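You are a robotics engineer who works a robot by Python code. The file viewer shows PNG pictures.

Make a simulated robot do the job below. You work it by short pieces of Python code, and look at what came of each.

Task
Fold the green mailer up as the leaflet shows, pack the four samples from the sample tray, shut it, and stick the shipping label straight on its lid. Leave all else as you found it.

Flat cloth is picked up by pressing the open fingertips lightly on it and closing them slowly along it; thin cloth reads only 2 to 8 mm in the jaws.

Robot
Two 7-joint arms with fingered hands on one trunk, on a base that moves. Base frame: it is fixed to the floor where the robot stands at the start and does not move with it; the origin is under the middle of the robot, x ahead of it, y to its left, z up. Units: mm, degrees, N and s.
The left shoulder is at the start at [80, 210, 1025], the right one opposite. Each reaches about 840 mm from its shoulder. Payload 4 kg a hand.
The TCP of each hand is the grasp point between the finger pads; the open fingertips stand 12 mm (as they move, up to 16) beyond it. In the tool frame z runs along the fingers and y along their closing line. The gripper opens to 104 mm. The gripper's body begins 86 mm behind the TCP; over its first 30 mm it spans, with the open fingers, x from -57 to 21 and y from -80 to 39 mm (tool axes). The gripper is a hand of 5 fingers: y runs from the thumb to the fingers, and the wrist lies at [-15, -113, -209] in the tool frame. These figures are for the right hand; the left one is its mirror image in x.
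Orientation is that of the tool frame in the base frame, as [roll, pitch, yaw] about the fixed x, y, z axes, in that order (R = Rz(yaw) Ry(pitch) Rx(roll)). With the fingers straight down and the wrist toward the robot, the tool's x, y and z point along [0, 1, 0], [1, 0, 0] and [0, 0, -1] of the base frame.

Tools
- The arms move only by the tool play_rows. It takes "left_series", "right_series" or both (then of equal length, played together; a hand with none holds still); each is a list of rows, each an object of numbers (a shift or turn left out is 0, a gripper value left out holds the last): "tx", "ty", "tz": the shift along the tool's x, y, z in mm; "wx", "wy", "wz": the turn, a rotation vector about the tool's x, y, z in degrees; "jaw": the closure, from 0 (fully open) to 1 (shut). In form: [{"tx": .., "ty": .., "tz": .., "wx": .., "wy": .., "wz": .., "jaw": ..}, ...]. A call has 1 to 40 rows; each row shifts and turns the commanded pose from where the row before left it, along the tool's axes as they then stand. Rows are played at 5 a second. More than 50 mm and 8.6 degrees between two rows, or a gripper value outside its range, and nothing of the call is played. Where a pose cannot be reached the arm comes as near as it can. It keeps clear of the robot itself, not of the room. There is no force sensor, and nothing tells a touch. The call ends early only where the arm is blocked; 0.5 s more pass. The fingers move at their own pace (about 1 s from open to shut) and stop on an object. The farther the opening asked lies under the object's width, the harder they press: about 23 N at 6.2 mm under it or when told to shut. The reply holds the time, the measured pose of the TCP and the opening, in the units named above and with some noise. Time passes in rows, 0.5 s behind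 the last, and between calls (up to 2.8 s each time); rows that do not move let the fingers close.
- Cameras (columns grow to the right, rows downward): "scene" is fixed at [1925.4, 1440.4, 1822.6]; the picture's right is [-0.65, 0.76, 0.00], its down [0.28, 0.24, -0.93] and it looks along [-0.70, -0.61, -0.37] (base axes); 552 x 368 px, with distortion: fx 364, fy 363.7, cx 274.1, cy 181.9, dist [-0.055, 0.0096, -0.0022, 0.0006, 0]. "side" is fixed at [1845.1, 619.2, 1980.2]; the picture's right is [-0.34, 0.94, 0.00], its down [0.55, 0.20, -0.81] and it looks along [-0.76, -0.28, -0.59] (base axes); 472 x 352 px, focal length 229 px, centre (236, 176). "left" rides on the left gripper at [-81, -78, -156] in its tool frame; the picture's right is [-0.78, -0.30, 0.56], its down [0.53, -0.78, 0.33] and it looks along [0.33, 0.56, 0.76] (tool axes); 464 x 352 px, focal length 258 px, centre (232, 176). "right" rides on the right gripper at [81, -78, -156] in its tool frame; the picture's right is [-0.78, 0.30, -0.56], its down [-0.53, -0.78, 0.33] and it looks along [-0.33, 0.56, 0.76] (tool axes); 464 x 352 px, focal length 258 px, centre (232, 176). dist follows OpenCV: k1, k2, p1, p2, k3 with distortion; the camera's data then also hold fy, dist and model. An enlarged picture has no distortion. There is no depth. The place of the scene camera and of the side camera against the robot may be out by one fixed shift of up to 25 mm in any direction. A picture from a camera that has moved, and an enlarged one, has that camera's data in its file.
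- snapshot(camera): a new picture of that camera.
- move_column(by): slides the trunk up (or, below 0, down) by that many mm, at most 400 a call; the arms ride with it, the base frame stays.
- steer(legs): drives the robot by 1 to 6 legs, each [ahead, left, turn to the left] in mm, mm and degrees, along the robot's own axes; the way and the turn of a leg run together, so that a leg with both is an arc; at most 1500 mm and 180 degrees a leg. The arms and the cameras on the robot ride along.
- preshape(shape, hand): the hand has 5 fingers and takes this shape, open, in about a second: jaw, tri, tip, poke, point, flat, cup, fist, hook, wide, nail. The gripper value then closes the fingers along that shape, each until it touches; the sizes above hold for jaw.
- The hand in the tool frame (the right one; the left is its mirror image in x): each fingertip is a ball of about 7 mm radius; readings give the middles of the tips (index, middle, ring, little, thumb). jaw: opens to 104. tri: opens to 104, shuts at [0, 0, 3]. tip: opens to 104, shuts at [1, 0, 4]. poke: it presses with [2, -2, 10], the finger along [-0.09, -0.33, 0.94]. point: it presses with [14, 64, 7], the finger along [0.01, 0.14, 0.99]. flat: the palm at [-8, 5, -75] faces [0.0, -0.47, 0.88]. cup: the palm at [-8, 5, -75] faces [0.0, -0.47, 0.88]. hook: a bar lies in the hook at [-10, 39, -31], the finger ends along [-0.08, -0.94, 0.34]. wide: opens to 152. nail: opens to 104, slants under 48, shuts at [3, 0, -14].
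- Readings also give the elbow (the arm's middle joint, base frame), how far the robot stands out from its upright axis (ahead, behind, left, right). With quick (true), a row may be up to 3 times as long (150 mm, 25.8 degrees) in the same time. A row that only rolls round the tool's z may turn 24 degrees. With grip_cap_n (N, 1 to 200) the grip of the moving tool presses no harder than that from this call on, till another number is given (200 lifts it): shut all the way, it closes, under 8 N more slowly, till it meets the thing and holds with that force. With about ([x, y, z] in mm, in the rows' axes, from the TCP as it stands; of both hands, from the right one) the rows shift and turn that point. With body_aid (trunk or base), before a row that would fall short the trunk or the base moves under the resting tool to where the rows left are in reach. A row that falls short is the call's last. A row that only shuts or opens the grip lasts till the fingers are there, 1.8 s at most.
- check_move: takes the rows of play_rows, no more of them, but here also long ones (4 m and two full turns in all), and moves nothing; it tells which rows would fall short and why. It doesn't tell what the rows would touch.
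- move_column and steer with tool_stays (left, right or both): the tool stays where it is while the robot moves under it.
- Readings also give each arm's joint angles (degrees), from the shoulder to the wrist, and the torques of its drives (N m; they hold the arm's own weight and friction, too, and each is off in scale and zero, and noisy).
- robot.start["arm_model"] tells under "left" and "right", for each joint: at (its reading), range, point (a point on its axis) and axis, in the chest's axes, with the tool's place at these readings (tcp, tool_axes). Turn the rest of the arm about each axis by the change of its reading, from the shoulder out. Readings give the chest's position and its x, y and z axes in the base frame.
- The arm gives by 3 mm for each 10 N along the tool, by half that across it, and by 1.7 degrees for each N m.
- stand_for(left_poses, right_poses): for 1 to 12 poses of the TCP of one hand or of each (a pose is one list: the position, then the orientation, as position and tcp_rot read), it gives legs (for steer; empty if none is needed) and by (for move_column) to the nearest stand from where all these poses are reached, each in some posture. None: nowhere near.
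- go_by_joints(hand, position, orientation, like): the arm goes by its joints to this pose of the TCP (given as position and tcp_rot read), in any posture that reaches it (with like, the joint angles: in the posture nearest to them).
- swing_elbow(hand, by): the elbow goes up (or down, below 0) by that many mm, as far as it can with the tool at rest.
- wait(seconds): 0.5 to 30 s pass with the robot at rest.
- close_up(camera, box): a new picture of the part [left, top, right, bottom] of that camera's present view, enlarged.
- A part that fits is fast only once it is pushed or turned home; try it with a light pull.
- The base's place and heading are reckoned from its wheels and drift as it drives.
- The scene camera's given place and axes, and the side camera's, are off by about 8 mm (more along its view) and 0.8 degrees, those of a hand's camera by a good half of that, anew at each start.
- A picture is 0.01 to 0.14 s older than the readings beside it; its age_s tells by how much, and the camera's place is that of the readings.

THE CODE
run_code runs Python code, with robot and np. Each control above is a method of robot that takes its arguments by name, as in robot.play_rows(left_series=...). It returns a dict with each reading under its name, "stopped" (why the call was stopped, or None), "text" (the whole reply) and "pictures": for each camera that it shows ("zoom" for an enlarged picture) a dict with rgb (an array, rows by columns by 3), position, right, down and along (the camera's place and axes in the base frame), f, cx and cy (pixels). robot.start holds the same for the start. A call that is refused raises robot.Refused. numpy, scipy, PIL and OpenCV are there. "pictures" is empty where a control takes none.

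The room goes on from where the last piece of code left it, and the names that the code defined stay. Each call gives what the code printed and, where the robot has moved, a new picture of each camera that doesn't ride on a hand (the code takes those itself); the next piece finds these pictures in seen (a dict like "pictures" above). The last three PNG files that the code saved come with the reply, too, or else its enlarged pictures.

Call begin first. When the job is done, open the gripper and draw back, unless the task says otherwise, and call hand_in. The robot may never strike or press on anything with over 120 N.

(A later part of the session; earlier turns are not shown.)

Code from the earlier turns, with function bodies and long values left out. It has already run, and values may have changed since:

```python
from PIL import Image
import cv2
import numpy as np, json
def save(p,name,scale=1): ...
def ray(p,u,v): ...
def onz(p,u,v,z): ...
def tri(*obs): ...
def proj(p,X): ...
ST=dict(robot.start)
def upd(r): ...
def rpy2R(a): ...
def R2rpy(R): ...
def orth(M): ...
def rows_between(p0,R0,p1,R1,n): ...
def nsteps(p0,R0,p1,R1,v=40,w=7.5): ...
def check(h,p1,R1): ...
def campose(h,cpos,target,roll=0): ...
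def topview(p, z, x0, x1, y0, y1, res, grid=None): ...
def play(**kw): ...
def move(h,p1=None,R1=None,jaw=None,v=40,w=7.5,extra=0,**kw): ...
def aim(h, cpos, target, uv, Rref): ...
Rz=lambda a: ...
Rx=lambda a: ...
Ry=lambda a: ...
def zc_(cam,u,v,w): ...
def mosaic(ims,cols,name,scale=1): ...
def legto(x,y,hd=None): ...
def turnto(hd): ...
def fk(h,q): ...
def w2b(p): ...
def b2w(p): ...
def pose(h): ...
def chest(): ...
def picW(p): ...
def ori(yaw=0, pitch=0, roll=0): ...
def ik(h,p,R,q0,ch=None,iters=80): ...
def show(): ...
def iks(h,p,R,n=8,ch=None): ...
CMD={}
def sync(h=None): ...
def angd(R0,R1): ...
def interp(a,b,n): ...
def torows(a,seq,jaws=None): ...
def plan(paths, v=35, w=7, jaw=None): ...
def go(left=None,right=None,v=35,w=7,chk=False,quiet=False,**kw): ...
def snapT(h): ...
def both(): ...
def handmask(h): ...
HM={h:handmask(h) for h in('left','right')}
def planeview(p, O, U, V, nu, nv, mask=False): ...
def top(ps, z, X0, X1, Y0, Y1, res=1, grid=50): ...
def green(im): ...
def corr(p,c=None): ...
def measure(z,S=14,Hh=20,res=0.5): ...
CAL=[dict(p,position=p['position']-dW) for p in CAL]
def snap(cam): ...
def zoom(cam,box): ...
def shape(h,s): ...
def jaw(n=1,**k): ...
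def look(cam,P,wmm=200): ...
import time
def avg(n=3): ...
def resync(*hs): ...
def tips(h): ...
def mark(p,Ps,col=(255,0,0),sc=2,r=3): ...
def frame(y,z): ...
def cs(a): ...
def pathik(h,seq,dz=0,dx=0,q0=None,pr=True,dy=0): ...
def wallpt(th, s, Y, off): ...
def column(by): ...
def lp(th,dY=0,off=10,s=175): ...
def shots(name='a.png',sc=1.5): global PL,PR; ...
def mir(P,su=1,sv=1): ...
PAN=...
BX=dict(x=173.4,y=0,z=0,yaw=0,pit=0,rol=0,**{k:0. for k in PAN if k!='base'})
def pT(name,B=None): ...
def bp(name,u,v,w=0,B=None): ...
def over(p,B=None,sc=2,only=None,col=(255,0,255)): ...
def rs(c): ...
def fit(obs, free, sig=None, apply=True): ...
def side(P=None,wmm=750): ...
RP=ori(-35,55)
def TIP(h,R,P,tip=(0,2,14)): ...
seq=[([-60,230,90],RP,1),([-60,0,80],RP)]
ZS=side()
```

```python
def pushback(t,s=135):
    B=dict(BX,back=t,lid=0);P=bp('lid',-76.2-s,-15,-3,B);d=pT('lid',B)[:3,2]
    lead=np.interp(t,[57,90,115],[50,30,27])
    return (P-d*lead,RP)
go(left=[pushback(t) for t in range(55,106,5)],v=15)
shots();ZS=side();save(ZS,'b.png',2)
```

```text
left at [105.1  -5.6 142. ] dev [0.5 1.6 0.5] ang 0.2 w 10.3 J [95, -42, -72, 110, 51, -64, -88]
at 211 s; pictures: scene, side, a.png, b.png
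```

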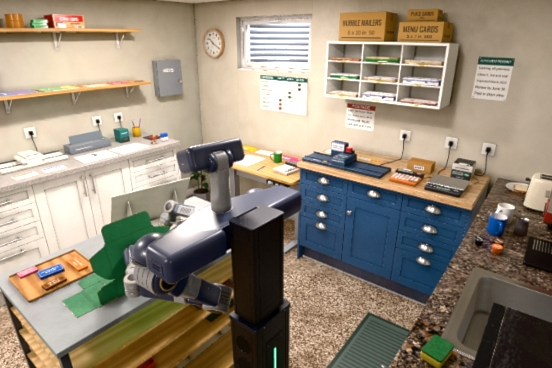

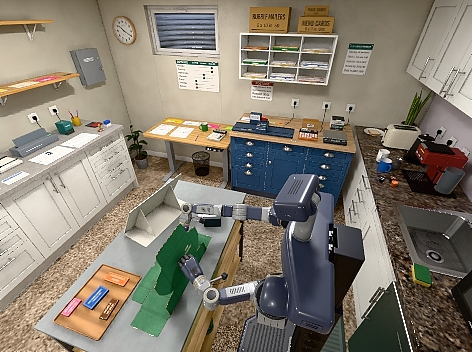

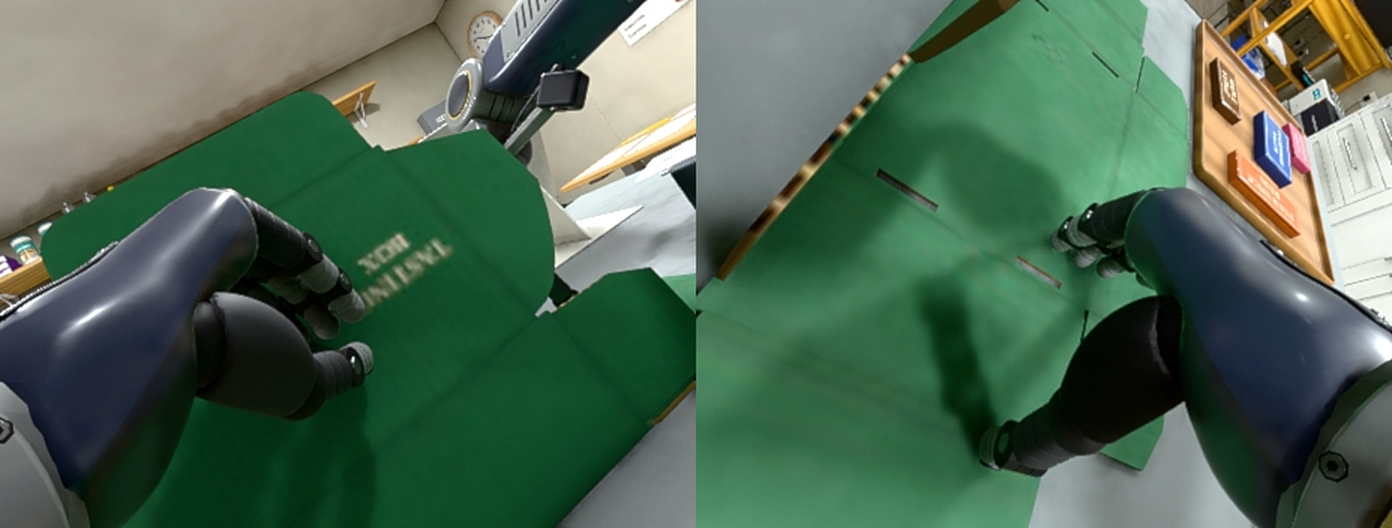

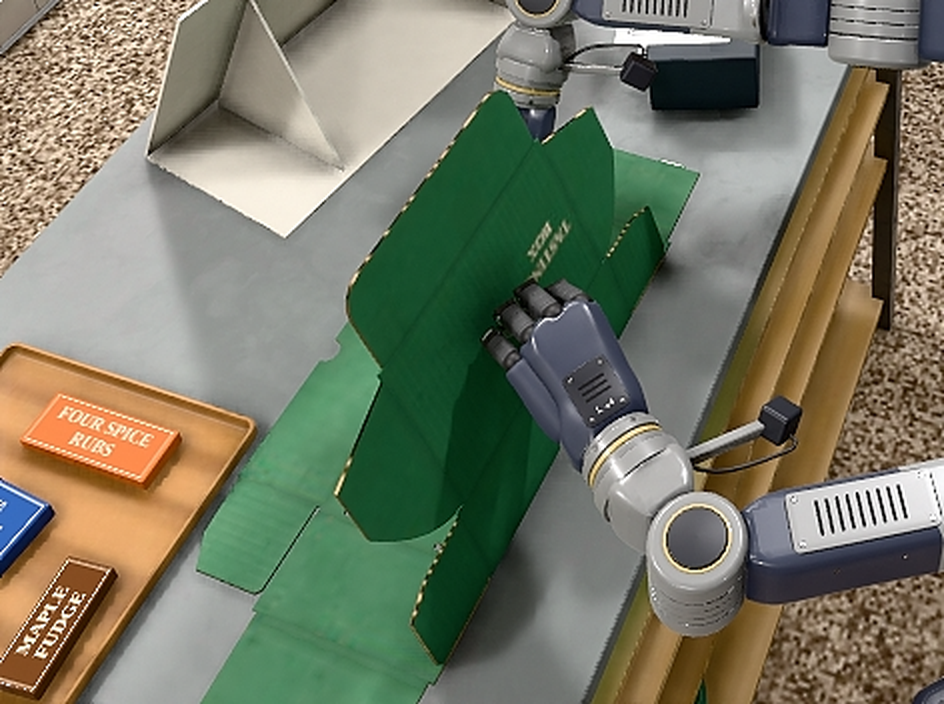

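```python
BX.update(back=100,lid=10,dP=0)
oS=(ZS,2,[('dM',-276,-179,591,107),('tuck',-306,-106,537,142),('ebM',-137,-191,649,207),('tuck',-306,106,382,371),('dP',-276,179,335,496),('dP',-220,179,365,540),('ebP',-137,191,411,622),('ebP',-83,191,441,664),('iM',-71,-283,701,172),('efP',137,191,198,569)])
oL=(PL,1.5,[('dM',-276,-179,484,129),('dM',-220,-179,541,184),('tuck',-306,-106,377,146),('ebM',-137,-191,652,268),('ebM',-149,-165,607,275)])
fit([oS,oL],['back','lid','x','y','yaw'])
fit([oS],['back','lid','x','y','yaw'],apply=False)
fit([oL],['back','lid'],apply=False)
mosaic([over(ZS),over(PL),over(PR)],2,'a.png',0.8)
```

```text
{'back': 104.4, 'lid': 1.3, 'x': 174.5, 'y': 4.7, 'yaw': -2.4} res mm [ 0.8 -2.9 -0.2 -0.7 -0.3 -0.6  1.  -3.2  1.7 -4.1  4.8 -0.5 -1.   1.7
 -2.4  1.2  2.4  3.7 -0.   0.3 -2.3 -0.5 -1.5  0.  -3.   2.4 -0.8  0.9
  0.5  1.8]
{'back': 105.2, 'lid': 0.3, 'x': 174.5, 'y': 5.4, 'yaw': -2.3} res mm [-0.5 -2.6 -1.2 -0.4 -1.6 -0.4  0.4 -2.7  1.1 -3.5  4.1 -0.  -1.5  2.2
 -2.3  1.8  1.7  3.9 -0.2  1.4]
{'back': 103.8, 'lid': 1.3} res mm [-1.5 -2.  -0.7 -0.9 -2.7  0.7 -0.3  0.7  1.   1.5]
at 211 s; pictures: a.png
```

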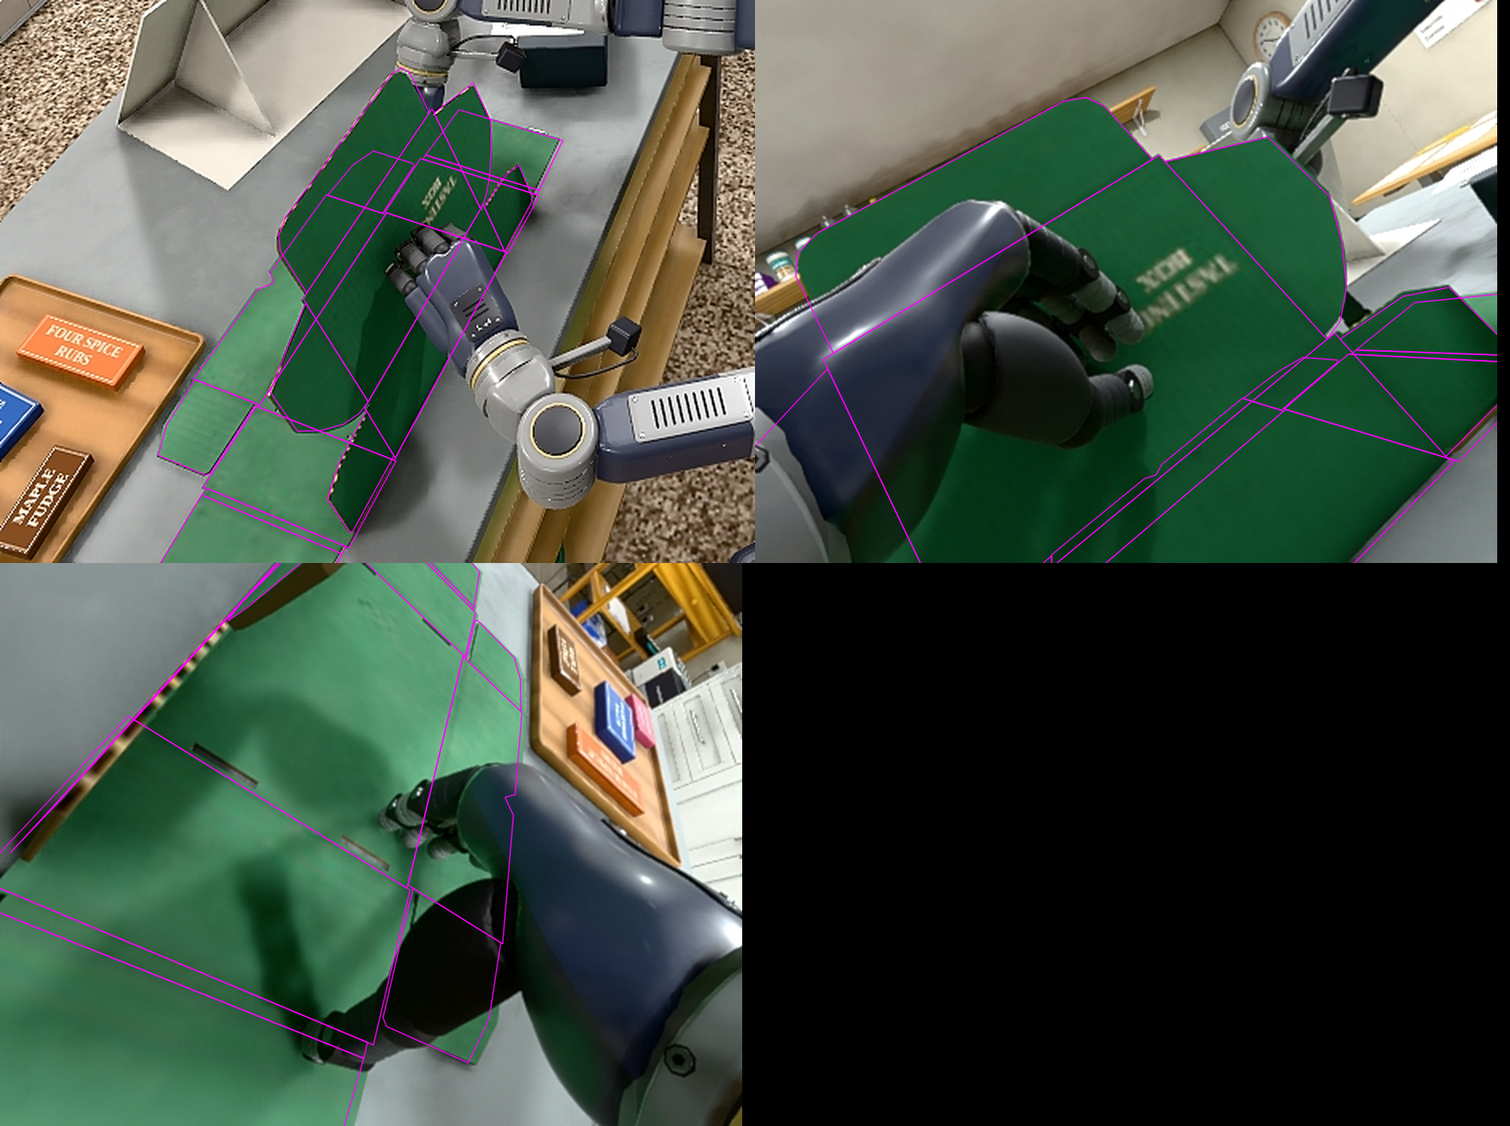

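```python
go(left=[pushback(t) for t in(108,111,113)],v=15)
upd(robot.wait(seconds=1))
go(left=[pushback(t) for t in range(108,69,-6)],v=15)
shots();ZS=side();BX.update(back=90,lid=0)
mosaic([over(ZS),over(PL)],2,'a.png',0.8)
```

```text
left at [122.8  -6.1 140.1] dev [0.1 2.  1. ] ang 0.2 w 10.3 J [99, -42, -76, 107, 51, -64, -88]
left at [ 15.1  -2.1 120.5] dev [0.8 1.4 2.7] ang 0.2 w 10.3 J [75, -50, -45, 120, 63, -70, -100]
at 222 s; pictures: scene, side, a.png
```

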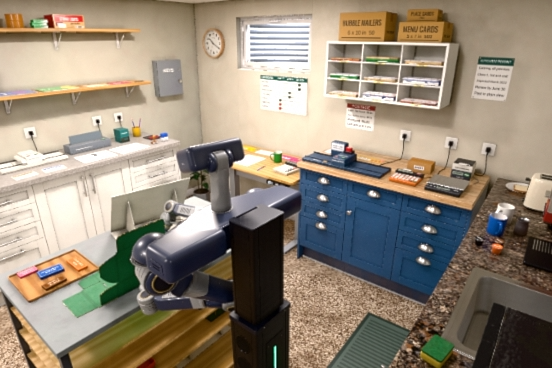

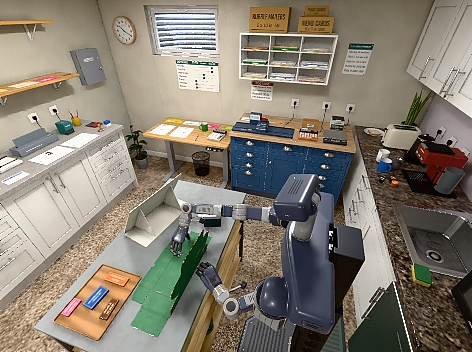

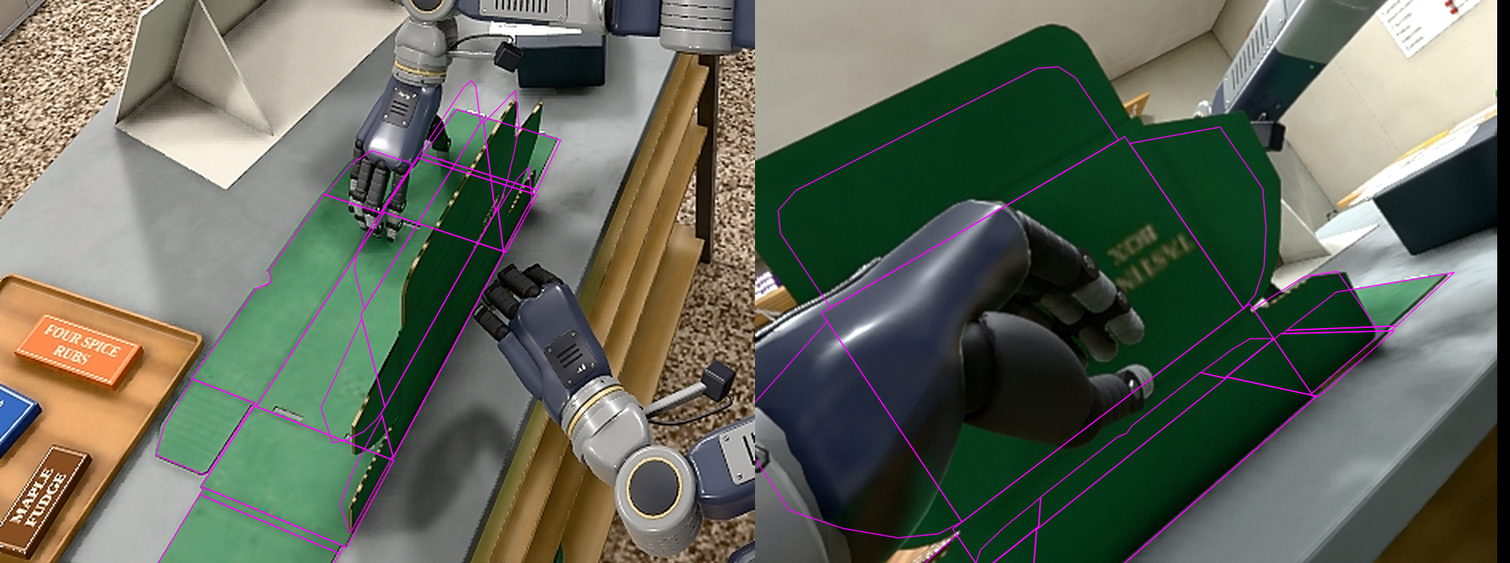

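```python
from scipy.optimize import minimize
def gmask(p):
    im=cv2.GaussianBlur(np.asarray(p['rgb']).astype(np.float32),(0,0),0.7);r,g,b=im[...,0],im[...,1],im[...,2]
    G=(g>r*1.25+4)&(g>b*1.15+3)
    dc=(~G)&((im.max(-1)<60)|((b>g+8)&(b<170)&(b>r+12)))
    if p.get('cam') in HM and abs(p['f']-257.5)<1: dc|=(HM[p['cam']]>0)&~G
    return G.astype(np.float32),(~dc).astype(np.float32)
def allT(B):
    Ts={'base':pT('base',B)}
    for k,(par,h,a,_) in PAN.items():
        if k=='base':continue
        th=np.radians(B[k]);c,s=np.cos(th),np.sin(th);K=np.array([[0,0,a[1]],[0,0,-a[0]],[-a[1],a[0],0.]])
        R=np.eye(3)+s*K+(1-c)*K@K;T=np.eye(4);T[:3,:3]=R;hh=np.array([h[0],h[1],0.]);T[:3,3]=hh-R@hh;Ts[k]=Ts[par]@T
    return Ts
PH={k:np.array([(u,v,0,1) for u,v in P[3]],float) for k,P in PAN.items()}
def render(p,Ts):
    m=np.zeros(p['rgb'].shape[:2],np.uint8)
    for k in PAN:
        P=(PH[k]@Ts[k].T)[:,:3];d=(P-p['position'])@p['along']-15
        if (d<=0).all():continue
        if (d<=0).any():
            Q=[]
            for i in range(len(P)):
                j=(i+1)%len(P)
                if d[i]>0:Q.append(P[i])
                if (d[i]>0)!=(d[j]>0):Q.append(P[i]+(P[j]-P[i])*d[i]/(d[i]-d[j]))
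            P=np.array(Q)
        cv2.fillPoly(m,[np.round((proj(p,P)-.5)*16).astype(np.int32)],255,cv2.LINE_8,4)
    return m.astype(np.float32)/255
def afit(pics,free,rng_=10,apply=True,lam=0.3):
    Ms=[gmask(p) for p in pics];x0=np.array([BX[k] for k in free],float)
    def cost(x):
        B=dict(BX);B.update(zip(free,x));Ts=allT(B)
        return sum(float((np.abs(render(p,Ts)-G)*W).sum()) for p,(G,W) in zip(pics,Ms))+lam*np.sum((x-x0)**2)
    x=x0.copy();c=cost(x);n=len(x);r=np.random.default_rng(0)
    for st in(rng_,rng_/2,rng_/4,rng_/8,rng_/16,0.3):
        for it in range(8):
            imp=False
            D=list(np.eye(n))+[(np.eye(n)[i]+s*np.eye(n)[j])*0.7 for i,j,s in zip(r.integers(n,size=2*n),r.integers(n,size=2*n),r.choice([-1,1,-2,2,-.5,.5],size=2*n))]
            for d in D:
                for s in(1,-1):
                    y=x+s*st*d;cy=cost(y)
                    if cy<c:x,c,imp=y,cy,True;break
            if not imp:break
    print({k:round(float(v),1) for k,v in zip(free,x)},'cost',round(c))
    if apply:BX.update(zip(free,x))
t=time.time();afit([ZS,PL,PR],['back','lid','x','y','yaw']);print(time.time()-t)
mosaic([over(ZS),over(PL)],2,'a.png',0.8)
```

```text
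{'back': 80.0, 'lid': 1.8, 'x': 177.4, 'y': 4.3, 'yaw': -1.7} cost 9029
1.6694021224975586
at 222 s; pictures: a.png
```

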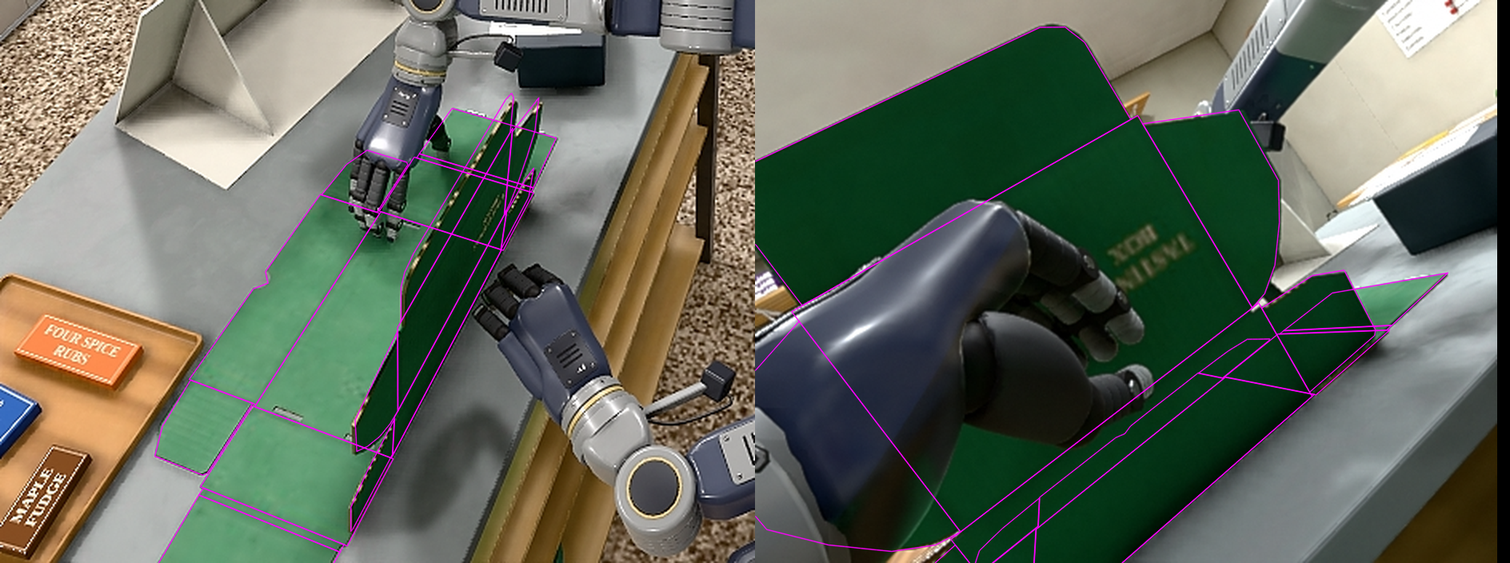

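```python
go(right=[([218,-150,35],None),([212,-200,35],ori(85)),([212,-200,22],None),([212,-200,10],None)],v=20)
def pushback(t,s=135):
    B=dict(BX,back=t,lid=0);P=bp('lid',-76.2-s,-30,-3,B);d=pT('lid',B)[:3,2]
    lead=np.interp(t,[57,90,115],[50,30,27])
    return (P-d*lead,RP)
go(left=[pushback(t) for t in(75,85,95,105,110,115,120,124)],v=15)
shots('b.png');ZS=side();BX.update(back=123);afit([ZS,PL,PR],['back','lid','x','y','yaw'])
go(left=[pushback(t) for t in range(118,69,-8)],v=15)
shots();ZS=side();BX.update(back=88,lid=0);afit([ZS,PL,PR],['back','lid','x','y','yaw'])
mosaic([over(ZS),over(PL)],2,'a.png',0.8)
```

```text
right at [ 211.7 -200.9   18.9] dev [-0.3 -0.9  8.9] ang 1.2 w 96.3 J [17, 69, -52, 25, 86, -82, -90]
left at [150.4 -24.4 133. ] dev [-0.5  0.4  1.3] ang 0.2 w 10.3 J [104, -42, -82, 100, 50, -60, -90]
{'back': 118.0, 'lid': 5.1, 'x': 179.4, 'y': 4.9, 'yaw': -1.9} cost 8749
left at [ 32.4 -18.1 127.4] dev [18.7  1.5 13. ] ang 0.2 w 10.3 J [73, -47, -51, 118, 60, -63, -96]
{'back': 86.1, 'lid': 0.4, 'x': 179.9, 'y': 6.3, 'yaw': -2.4} cost 5863
at 233 s; pictures: scene, side, b.png, a.png
```

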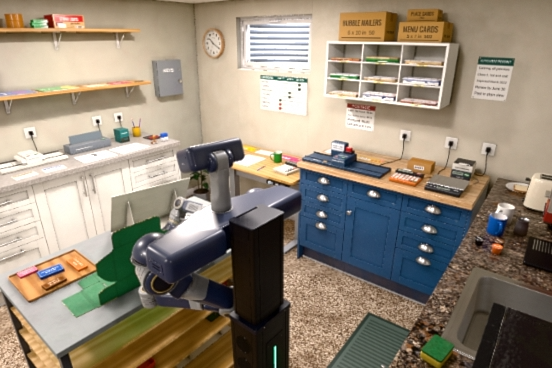

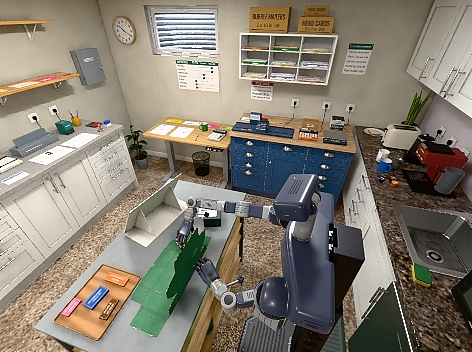

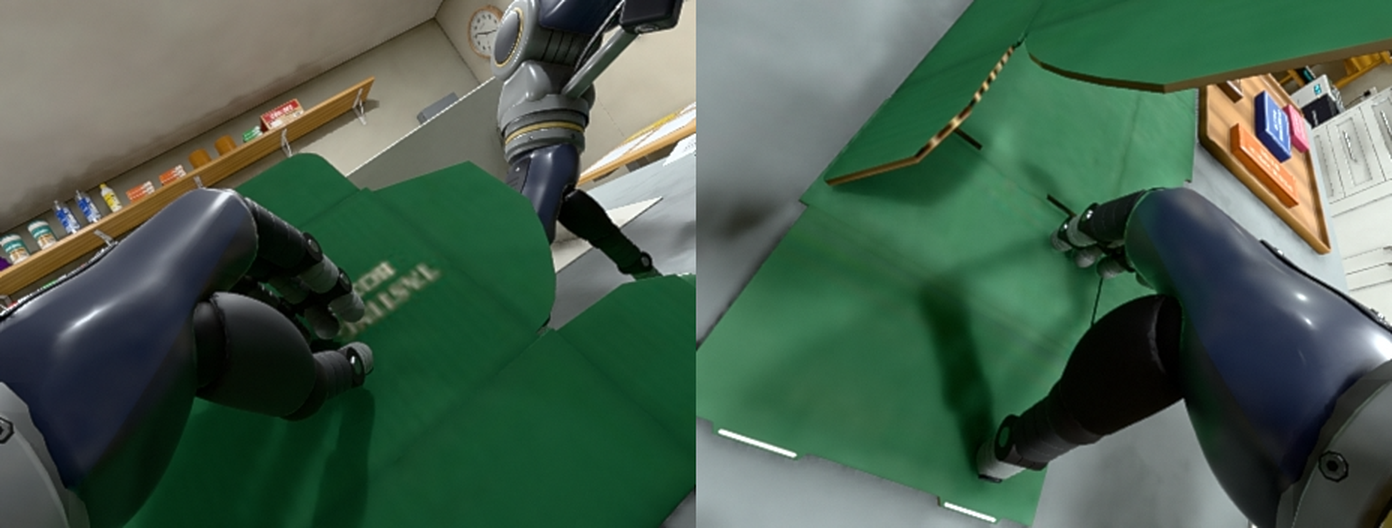

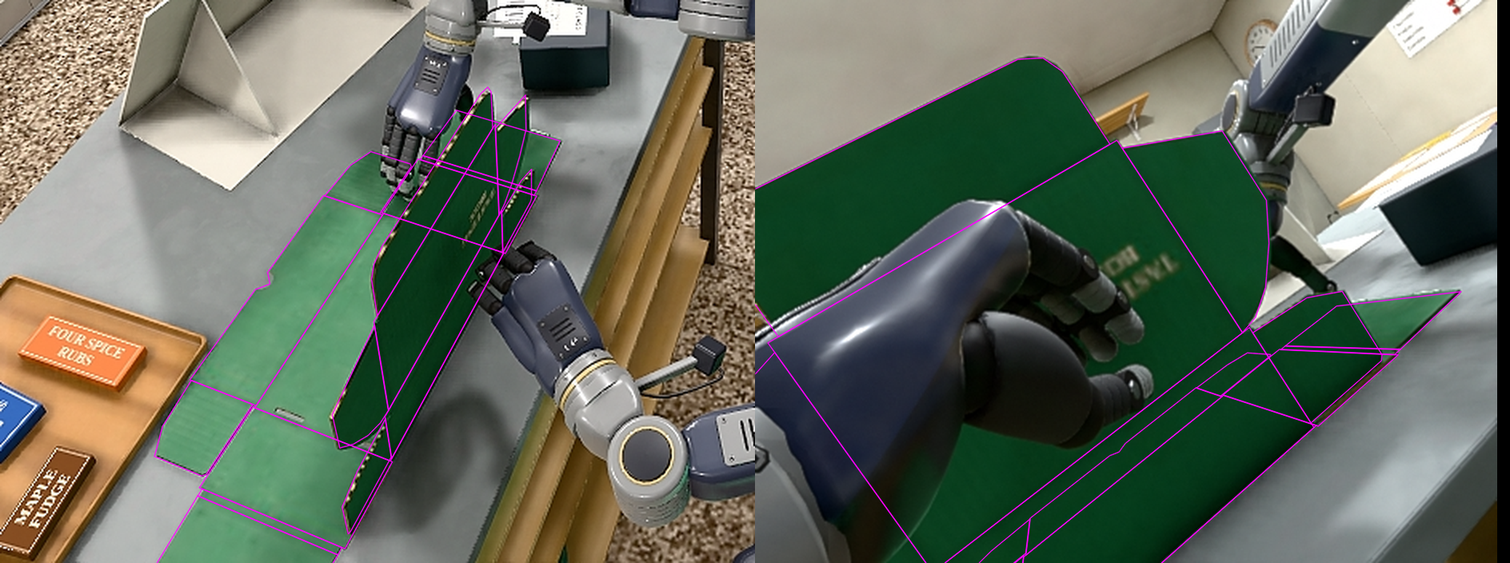

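```python
def go(left=None,right=None,v=35,w=7,chk=False,quiet=False,**kw):
    paths={h:([x] if isinstance(x,tuple) else x) for h,x in(('left',left),('right',right)) if x is not None}
    seqs,js=plan(paths,v,w)
    rows={h:torows(CMD[h],seqs[h],js[h]) for h in paths}
    N=len(next(iter(rows.values())))
    if chk:
        if N>40:
            seqs,js=plan(paths,1000,60);rows={h:torows(CMD[h],seqs[h]) for h in paths}
        t=robot.check_move(**{h+'_series':rows[h][:40] for h in paths})['text']
        print('\n'.join(l for l in t.split('\n') if 'fingertips' not in l));return 'every row is in reach' in t
    global LAST
    for i in range(0,N,40):
        r=LAST=upd(robot.play_rows(**{h+'_series':rows[h][i:i+40] for h in paths},**kw))
        extra=[l for l in r['text'].split('\n') if l.split(':')[0] not in robot.start and l.strip()]
        if extra:print('MSG',extra)
        if r.get('stopped') or any('short' in l for l in extra):
            sync();return False
        for h in paths:CMD[h]=seqs[h][min(i+40,N)-1]
    if not quiet:
        for h in paths:
            p,R=pose(h);print(h,'at',p,'dev',p-CMD[h][0],'ang',round(angd(R,CMD[h][1]),1),'w',ST[h+'_grip_width'],'J',np.round(ST[h+'_joint angles']).astype(int).tolist())
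    return True
print({k:v for k,v in ST.items() if k not in robot.start})
sync('left')
go(left=([20,120,140],None),right=([200,-230,120],None),v=25)
go(left=([0,270,200],ori(-20,20)),right=([150,-290,220],ori(50)))
column(200);resync();show()
```

```text
{"left joints allow a turn about the tool's z of": [50.0, 0.0], "right joints allow a turn about the tool's z of": [180.0, 0.0], 'left hand out of reach, approached as far as the arm can': "row 12 (row 12: the arm would meet the robot's body; short by 9.0 mm and 0.0 degrees)"}
MSG ["left joints allow a turn about the tool's z of: [290.0, -150.0]", "right joints allow a turn about the tool's z of: [200.0, -20.0]"]
left at [ 20.2 120.1 140.4] dev [0.2 0.1 0.4] ang 0.2 w 10.3 J [86, -27, -42, 122, 73, -83, -80]
right at [ 200.1 -230.   120.1] dev [ 0.1 -0.   0.1] ang 0.1 w 96.3 J [25, 75, -52, 38, 87, -93, -78]
MSG ["left joints allow a turn about the tool's z of: [200.0, -60.0]", "right joints allow a turn about the tool's z of: [180.0, -60.0]"]
left at [ -1.6 269.9 199. ] dev [-1.6 -0.1 -1. ] ang 0.3 w 10.3 J [84, 33, -42, 130, 65, -93, -14]
right at [ 150.  -289.8  220.6] dev [0.  0.2 0.6] ang 0.4 w 96.3 J [46, 75, -49, 73, 82, -91, -33]
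resync left [-0.9 -1.1  0.4] 0.0
resync right [ 0.  -0.2  0.4] 0.0
left [ -0.9 270.1 398.3] y [0.88, -0.32, 0.34] z [0.32, -0.12, -0.94] w 10.3 J [84.2, 33.5, -42.7, 130.0, 65.0, -92.6, -13.1] elb [-325.7  336.8  301.4]
right [ 150.1 -289.5  420.7] y [0.64, 0.77, -0.0] z [0.0, -0.01, -1.0] w 96.3 J [46.2, 75.0, -49.7, 73.2, 82.2, -90.6, -33.3] elb [-168.6 -459.9  464.6]
base [1242.6, 727.4, -87.2] chestW [-407.1  -13.   557.4] t 244.5
at 245 s; pictures: scene, side
```

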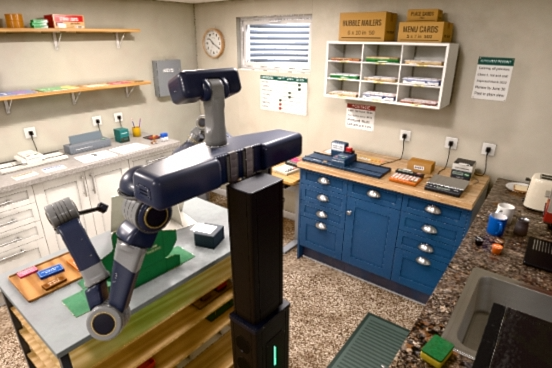

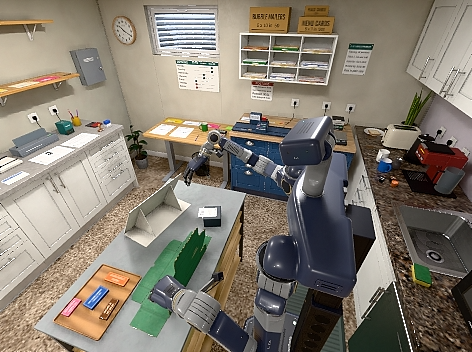

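```python
_go_src=go
import builtins
def go(left=None,right=None,v=35,w=7,chk=False,quiet=False,**kw):
    paths={h:([x] if isinstance(x,tuple) else x) for h,x in(('left',left),('right',right)) if x is not None}
    seqs,js=plan(paths,v,w)
    rows={h:torows(CMD[h],seqs[h],js[h]) for h in paths}
    N=len(next(iter(rows.values())))
    if chk:
        if N>40:
            seqs,js=plan(paths,1000,60);rows={h:torows(CMD[h],seqs[h]) for h in paths}
        t=robot.check_move(**{h+'_series':rows[h][:40] for h in paths})['text']
        print('CHK','\n'.join(l for l in t.split('\n') if 'fingertips' not in l));return 'every row is in reach' in t
    global LAST
    for i in range(0,N,40):
        r=LAST=upd(robot.play_rows(**{h+'_series':rows[h][i:i+40] for h in paths},**kw))
        extra=[l for l in r['text'].split('\n') if l.split(':')[0] not in robot.start and l.strip() and 'allow a turn' not in l]
        if extra:print('MSG',extra)
        if r.get('stopped') or any('short' in l for l in extra):
            for h in paths:sync(h)
            raise RuntimeError('move ended early: '+str(r.get('stopped')))
        for h in paths:CMD[h]=seqs[h][min(i+40,N)-1]
    if not quiet:
        for h in paths:
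            p,R=pose(h);print(h,'at',p,'dev',p-CMD[h][0],'ang',round(angd(R,CMD[h][1]),1),'w',ST[h+'_grip_width'],'J',np.round(ST[h+'_joint angles']).astype(int).tolist())
    return True
p,R=aim('right',[60,-260,450],[70,130,450],(170,110),ori(60,30))
go(left=([90,130,390],ori(0)),right=(p,R))
def profile():
    z=look('right',[70,130,460],330);P,R=pose('left');res=0.5
    im=planeview(z,P+R@[-3,-130,-200],R[:,1]*res,R[:,2]*res,int(250/res),int(230/res)).copy()
    for y in range(-120,121,20):
        c=int((y+130)/res);cv2.line(im,(c,0),(c,460),(0,255,255) if y else (255,0,0),1);cv2.putText(im,str(y),(c-10,12),0,0.35,(255,0,0),1)
    for zz in range(-180,30,20):
        c=int((zz+200)/res);cv2.line(im,(0,c),(500,c),(0,255,255) if zz else (255,0,0),1);cv2.putText(im,str(zz),(0,c),0,0.35,(255,0,0),1)
    return im
ims=[]
for s,j in[('jaw',0),('jaw',0.5),('jaw',0.97),('poke',0),('point',0),('flat',0)]:
    if s!=ST['left_shape']:shape('left',s)
    jaw(2,left=j);ims.append(profile())
mosaic(ims,3,'a.png')
shape('left','jaw')
```

```text
left at [ 89.8 131.1 391.2] dev [-0.2  1.1  1.2] ang 0.4 w 10.3 J [34, 60, -53, 112, 34, -108, 42]
right at [138.3 -92.9 402.6] dev [-1.5  0.6  1.3] ang 0.6 w 96.3 J [25, 53, -34, 57, 114, -88, -72]
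left w 99.2 tips [[-5.9, 57.7, 2.4], [11.0, 59.4, 3.9], [27.8, 58.7, -0.6], [43.4, 57.3, -19.3], [0.0, -59.2, 2.4]]
left w 51.1 tips [[-6.2, 32.9, 3.3], [10.6, 32.9, 3.6], [27.2, 34.0, -0.8], [44.0, 35.5, -11.3], [-0.1, -34.4, 3.0]]
left w 2.4 tips [[-6.1, 9.0, 3.7], [11.3, 7.8, 4.3], [27.3, 9.6, 0.6], [43.5, 12.2, -11.2], [-0.1, -9.1, 2.6]]
left w 0.0 tips [[-1.5, 0.6, 2.6], [8.7, -4.2, -47.6], [25.0, -8.1, -54.7], [36.6, -7.3, -61.0], [-6.0, -2.5, -40.4]]
left w 0.0 tips [[-13.0, 62.7, 0.0], [10.1, -6.9, -56.9], [25.3, -10.3, -62.6], [37.4, -9.9, -65.3], [-17.2, 30.5, -26.6]]
left w 0.1 tips [[-12.5, 96.4, -24.2], [11.3, 104.8, -18.8], [32.4, 98.2, -24.4], [54.4, 75.5, -36.5], [-39.1, 56.6, -46.5]]
at 275 s; pictures: scene, side, a.png
```

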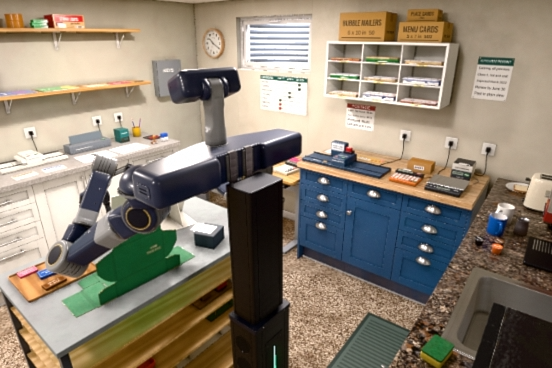

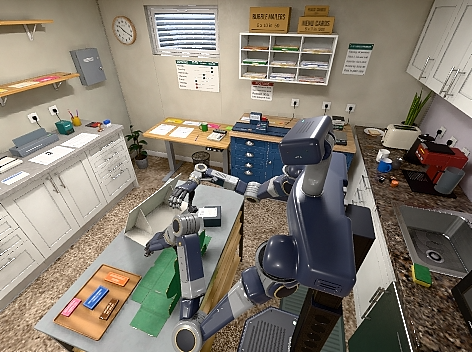

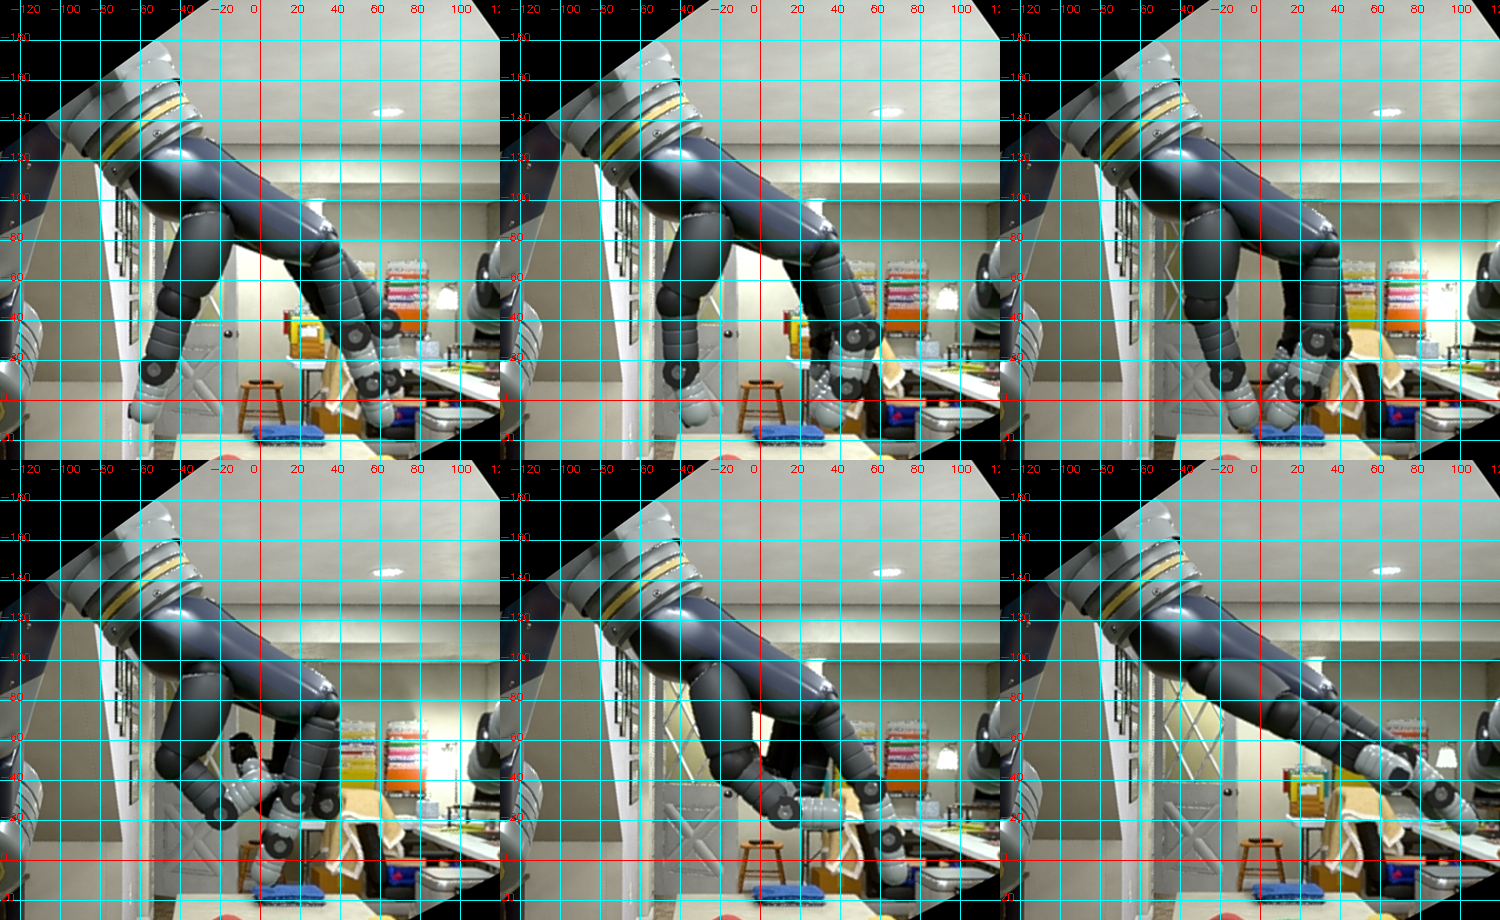

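```python
def chain(pts,name):
    out=[]
    for a,b in zip(pts[:-1],pts[1:]):
        a=np.array(a,float);b=np.array(b,float);n=max(2,int(np.linalg.norm(a[:3]-b[:3])/(0.7*min(a[3],b[3])))+1)
        out+=[(name,a+(b-a)*t) for t in np.linspace(0,1,n)]
    return out
import functools
@functools.lru_cache(None)
def handS(h,j,shp='jaw'):
    I=lambda o,m,c:tuple(np.interp(j,[0,0.5,0.97],[o[k],m[k],c[k]]) for k in range(2))
    S=[]
    if shp=='jaw':
        S+=chain([(-11,30,-75,10),(-9,*I((48,-32),(40,-31),(29,-30)),9),(-7,*I((55,-8),(40,-6),(18,-7)),8),(-6,*I((60,7),(32,7),(7,7)),7.5)],'index')
        S+=chain([(10,31,-76,10),(10,*I((62,-38),(52,-33),(36,-28)),9),(11,*I((65,-10),(47,-8),(21,-6)),8),(11,*I((58,7),(31,7),(6,7)),7.5)],'middle')
        S+=chain([(30,29,-77,10),(29,*I((52,-36),(43,-34),(31,-33)),9),(28,*I((57,-12),(42,-10),(20,-10)),8),(27,*I((60,3),(33,3),(8,3)),7.5)],'ring')
        S+=chain([(48,22,-80,9),(46,*I((42,-50),(30,-43),(20,-42)),9),(45,*I((51,-31),(34,-23),(16,-23)),8),(43,*I((58,-16),(36,-8),(11,-8)),7.5)],'little')
        S+=chain([(-5,-26,-88,15),(-2,*I((-41,-50),(-41,-48),(-26,-46)),11),(0,*I((-53,-15),(-39,-14),(-18,-12)),9),(0,*I((-60,5),(-33,7),(-8,7)),7.5)],'thumb')
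    else:
        if shp=='poke':
            S+=chain([(-11,30,-75,10),(-7,17,-31,9),(-4,10,-7,8),(-1,-1,6,7.5)],'index');S+=chain([(-5,-26,-88,15),(-5,-42,-50,11),(-5,-20,-23,9),(-5,-2,-42,8)],'thumb')
        if shp=='point':
            S+=chain([(-11,30,-75,10),(-12,55,-35,9),(-13,60,-10,8),(-13,62,5,7.5)],'index');S+=chain([(-8,-22,-88,15),(-14,-15,-48,11),(-17,10,-24,9),(-17,33,-25,8)],'thumb')
        for x,n in((10,'middle'),(29,'ring'),(46,'little')):S+=chain([(x,30,-76,10),(x,30,-30-(x-10)*.35,9),(x-2,5,-30-(x-10)*.35,8),(x-3,-7,-52,8)],n)
    for x in(-8,8,26,44):S+=chain([(x,24,-82,13),(x*.8,-10,-98,15),(x*.6+4,-40,-116,19)],'palm')
    S+=chain([(15,-62,-140,37),(15,-85,-171,33),(15,-113,-209,42)],'wrist')
    S+=chain([(-81,-78,-156,20),(-81,-82,-162,20)],'cam')+chain([(-81,-80,-160,9),(-15,-80,-165,9)],'cam')
    A=np.array([s[1] for s in S]);
    if h=='right':A[:,0]*=-1
    return np.array([s[0] for s in S]),A
def polydist(Q,poly):
    # Q (n,3) in panel coords (w=0 top face, board 2.5 thick below)
    P=np.array(poly,float);A=P;Bq=np.roll(P,-1,0);E=Bq-A
    D=Q[:,None,:2]-A[None];t=np.clip((D*E).sum(-1)/(E*E).sum(-1),0,1)
    d2=np.linalg.norm(D-t[...,None]*E,axis=-1).min(1)
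    y=Q[:,1:2];x=Q[:,0:1]
    cr=((A[:,1]>y)!=(Bq[:,1]>y))&(x<A[:,0]+(y-A[:,1])*E[:,0]/np.where(E[:,1]==0,1e-9,E[:,1]))
    d2[cr.sum(1)%2==1]=0
    return np.hypot(d2,Q[:,2]+1.25)-1.25
def boxdist(P,c,yaw,half):
    q=np.abs((P-np.array(c,float))@Rz(yaw))-np.array(half,float);return np.linalg.norm(np.maximum(q,0),axis=1)+np.minimum(q.max(1),0)
OBST={'table':([330,-170,-25],0,[330,600,25]),'disp':([140,-425,37],20,[62,52,38]),'tray':([478,232,7],0,[130,155,8]),'standb':([505,-320,2],-12,[100,215,3]),'stand':([530,-325,140],-12,[75,215,140])}
def spheres(h,wp,j=0.97,shp='jaw',q=None):
    n,A=handS(h,round(float(j),2),shp);P=wp[0]+A[:,:3]@wp[1].T;r=A[:,3]
    if q is not None:
        c,C=chest();pts=c+fk(h,q)[2]@C.T;S=chain([(*pts[5],40),(*pts[3],45)],'forearm')+chain([(*pts[3],48),(*pts[1],55)],'upper')
        n=np.r_[n,[s[0] for s in S]];B=np.array([s[1] for s in S]);P=np.r_[P,B[:,:3]];r=np.r_[r,B[:,3]]
    return n,P,r
def clear(h,wp,j=0.97,B=None,shp='jaw',lim=15,q=None,pr=True):
    n,P,r=spheres(h,wp,j,shp,q);Ts=allT(B or BX);out={}
    for k in PAN:
        Q=(P-Ts[k][:3,3])@Ts[k][:3,:3];d=polydist(Q,PAN[k][3])-r;i=d.argmin()
        out[k]=(round(float(d[i]),1),str(n[i]))
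    for k,o in OBST.items():
        d=boxdist(P,*o)-r;i=d.argmin();out[k]=(round(float(d[i]),1),str(n[i]))
    if pr:print('   ',h,wp[0],{k:v for k,v in out.items() if v[0]<lim})
    return out
go(left=([60,150,400],ori(-30)),right=([60,-200,400],ori(50)))
def meas(free,rng_=8,sidew=750,show_=True,name='a.png'):
    global PL,PR,ZS
    PL,PR=snap('left'),snap('right');ZS=side(wmm=sidew)
    if free:afit([ZS,PL,PR],free,rng_)
    if show_:mosaic([over(ZS,sc=1.5),over(PL,sc=1.5),over(PR,sc=1.5),np.array(Image.fromarray(ZS['rgb'].astype(np.uint8)).resize((708,528),Image.LANCZOS))],2,name)
meas(['back','lid','x','y','yaw'])
```

```text
left at [ 61.4 150.4 400.1] dev [1.4 0.4 0.1] ang 0.1 w 104.0 J [46, 58, -47, 114, 56, -102, 11]
right at [  61.5 -200.2  400.3] dev [ 1.5 -0.2  0.3] ang 0.5 w 96.3 J [49, 64, -53, 102, 76, -92, -12]
{'back': 86.2, 'lid': -0.5, 'x': 177.4, 'y': 6.7, 'yaw': -2.7} cost 8833
at 282 s; pictures: scene, side, a.png
```

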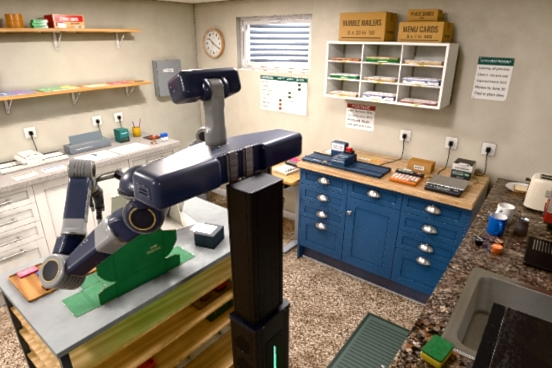

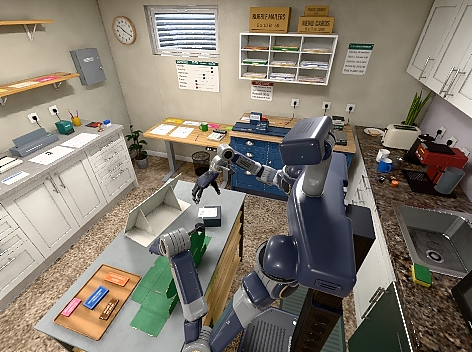

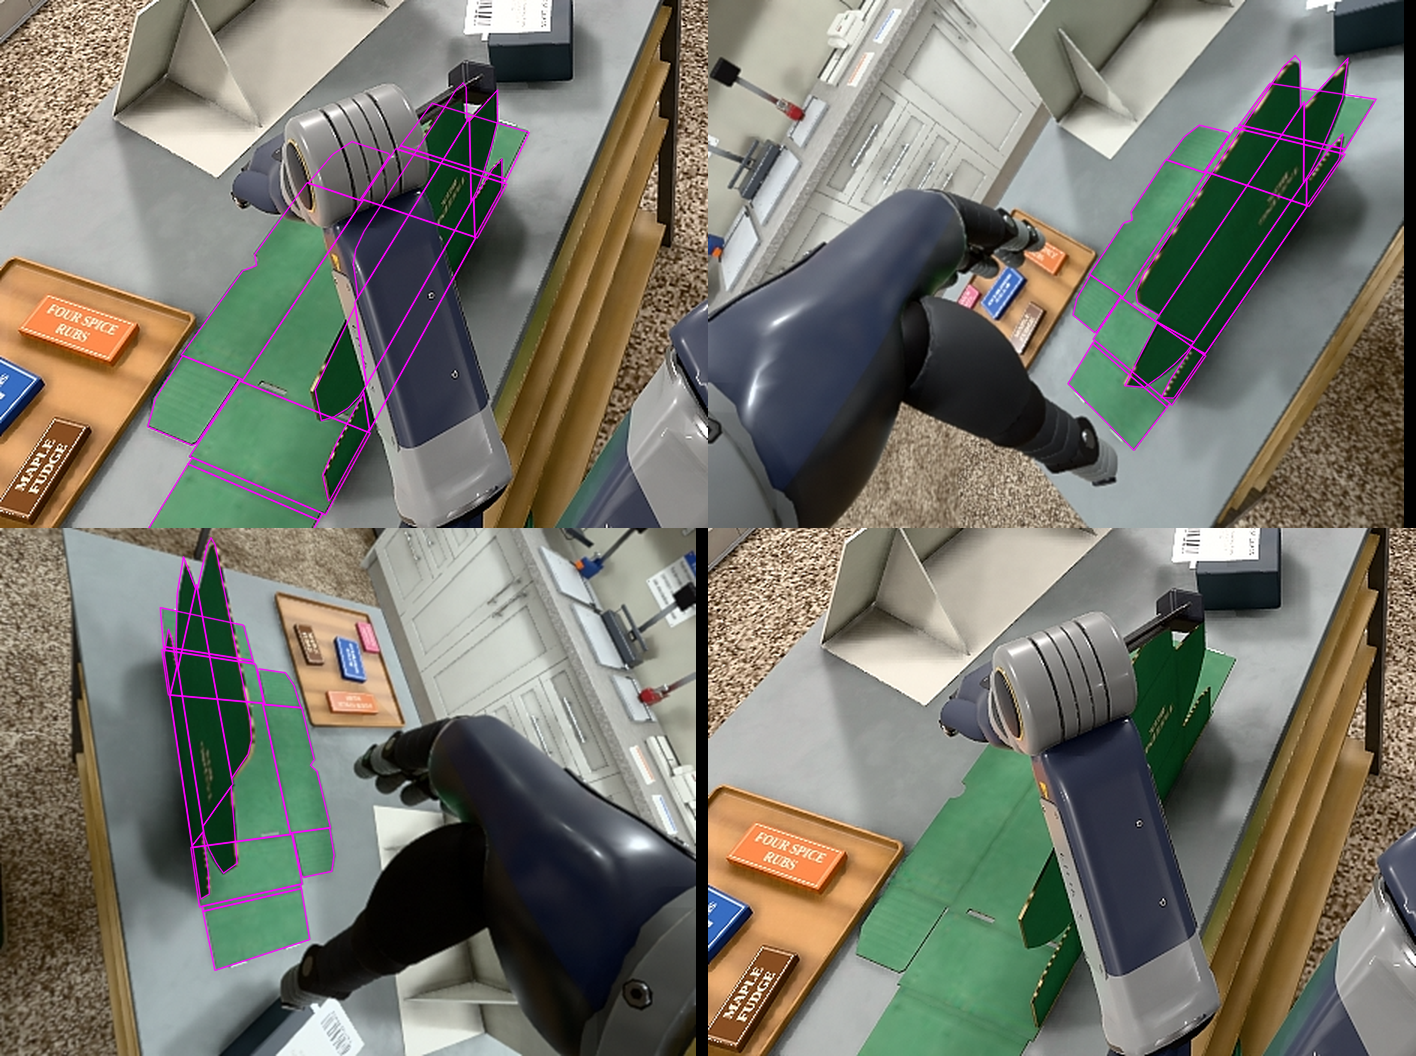

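```python
def outline(B):
    Ts=allT(B);O=[]
    for k in PAN:
        P=(PH[k]@Ts[k].T)[:,:3];O.append(np.concatenate([np.linspace(P[i],P[(i+1)%len(P)],8,endpoint=False) for i in range(len(P))]))
    return np.concatenate(O)
def boxclear(B): 
    O=outline(B);return {k:round(float(boxdist(O,*o).min())) for k,o in OBST.items() if k!='table'}
im=top([corr(p) for p in CAL]+[PL,PR],2,-50,700,-600,480,1.0)
for k,(c,yw,hf) in OBST.items():
    P=np.array([(1,1,0),(1,-1,0),(-1,-1,0),(-1,1,0)])*hf@Rz(yw).T+c
    cv2.polylines(im,[np.int32(np.c_[480-P[:,1],700-P[:,0]])],True,(255,0,255),1)
Image.fromarray(im).save('a.png')
def carry(wp,B0,x,y,yaw,dz=0):
    R=Rz(yaw-B0['yaw']);return (np.array([x,y,dz])+R@(wp[0]-[B0['x'],B0['y'],0]),R@wp[1])
T=pT('tuck');G=(bp('tuck',-332,0,-1.2),frame(T[:3,2],T[:3,0]))
print(G);clear('left',G,0.5)
way=[(90,0,-3),(50,-15,-20),(45,-15,-45),(45,-15,-70),(45,-15,-90)]
for w_ in way:print(w_,boxclear(dict(BX,x=w_[0],y=w_[1],yaw=w_[2])))
seq=[(G[0]+[0,0,90],G[1]),G]+[carry(G,BX,*w_,4) for w_ in way]
pathik('left',seq);go(left=seq,chk=True)
```

```text
(array([ 81.9,  11.3, 258.1]), array([[ 0. ,  1. ,  0.1],
       [ 1. , -0. , -0. ],
       [-0. ,  0.1, -1. ]]))
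    left [ 81.9  11.3 258.1] {}
(90, 0, -3) {'disp': 76, 'tray': 97, 'standb': 199, 'stand': 250}
(50, -15, -20) {'disp': 102, 'tray': 102, 'standb': 248, 'stand': 298}
(45, -15, -45) {'disp': 161, 'tray': 53, 'standb': 204, 'stand': 253}
(45, -15, -70) {'disp': 211, 'tray': 33, 'standb': 156, 'stand': 202}
(45, -15, -90) {'disp': 186, 'tray': 29, 'standb': 122, 'stand': 172}
    [25, 82, -86, 108, 43, -89, 79] err 0.0 marg 26 elb [-56.  330.7 513. ] wr [-45.8  32.4 548.4]
    [27, 67, -94, 105, 26, -84, 78] err 0.0 marg 31 elb [-80.8 330.1 435.9] wr [-45.8  32.4 458.4]
    [25, 69, -102, 119, 24, -95, 94] err 0.0 marg 20 elb [-69.7 320.2 448.3] wr [-133.1   26.7  462.4]
    [39, 64, -106, 129, 20, -84, 75] err 0.0 marg 18 elb [-115.3  371.5  426.2] wr [-155.5   75.8  462.4]
    [61, 65, -104, 125, 43, -57, 28] err 0.0 marg 22 elb [-197.4  437.6  429.2] wr [-102.9  154.1  462.3]
    [61, 62, -91, 109, 79, -60, -26] err 0.0 marg 38 elb [-203.8  431.6  413. ] wr [-17.6 200.8 462.3]
    [51, 61, -80, 91, 93, -74, -55] err 0.0 marg 41 elb [-163.7  401.9  405.4] wr [ 60.  209.2 462.3]
CHK every row is in reach
at 285 s; pictures: scene, side, a.png
```

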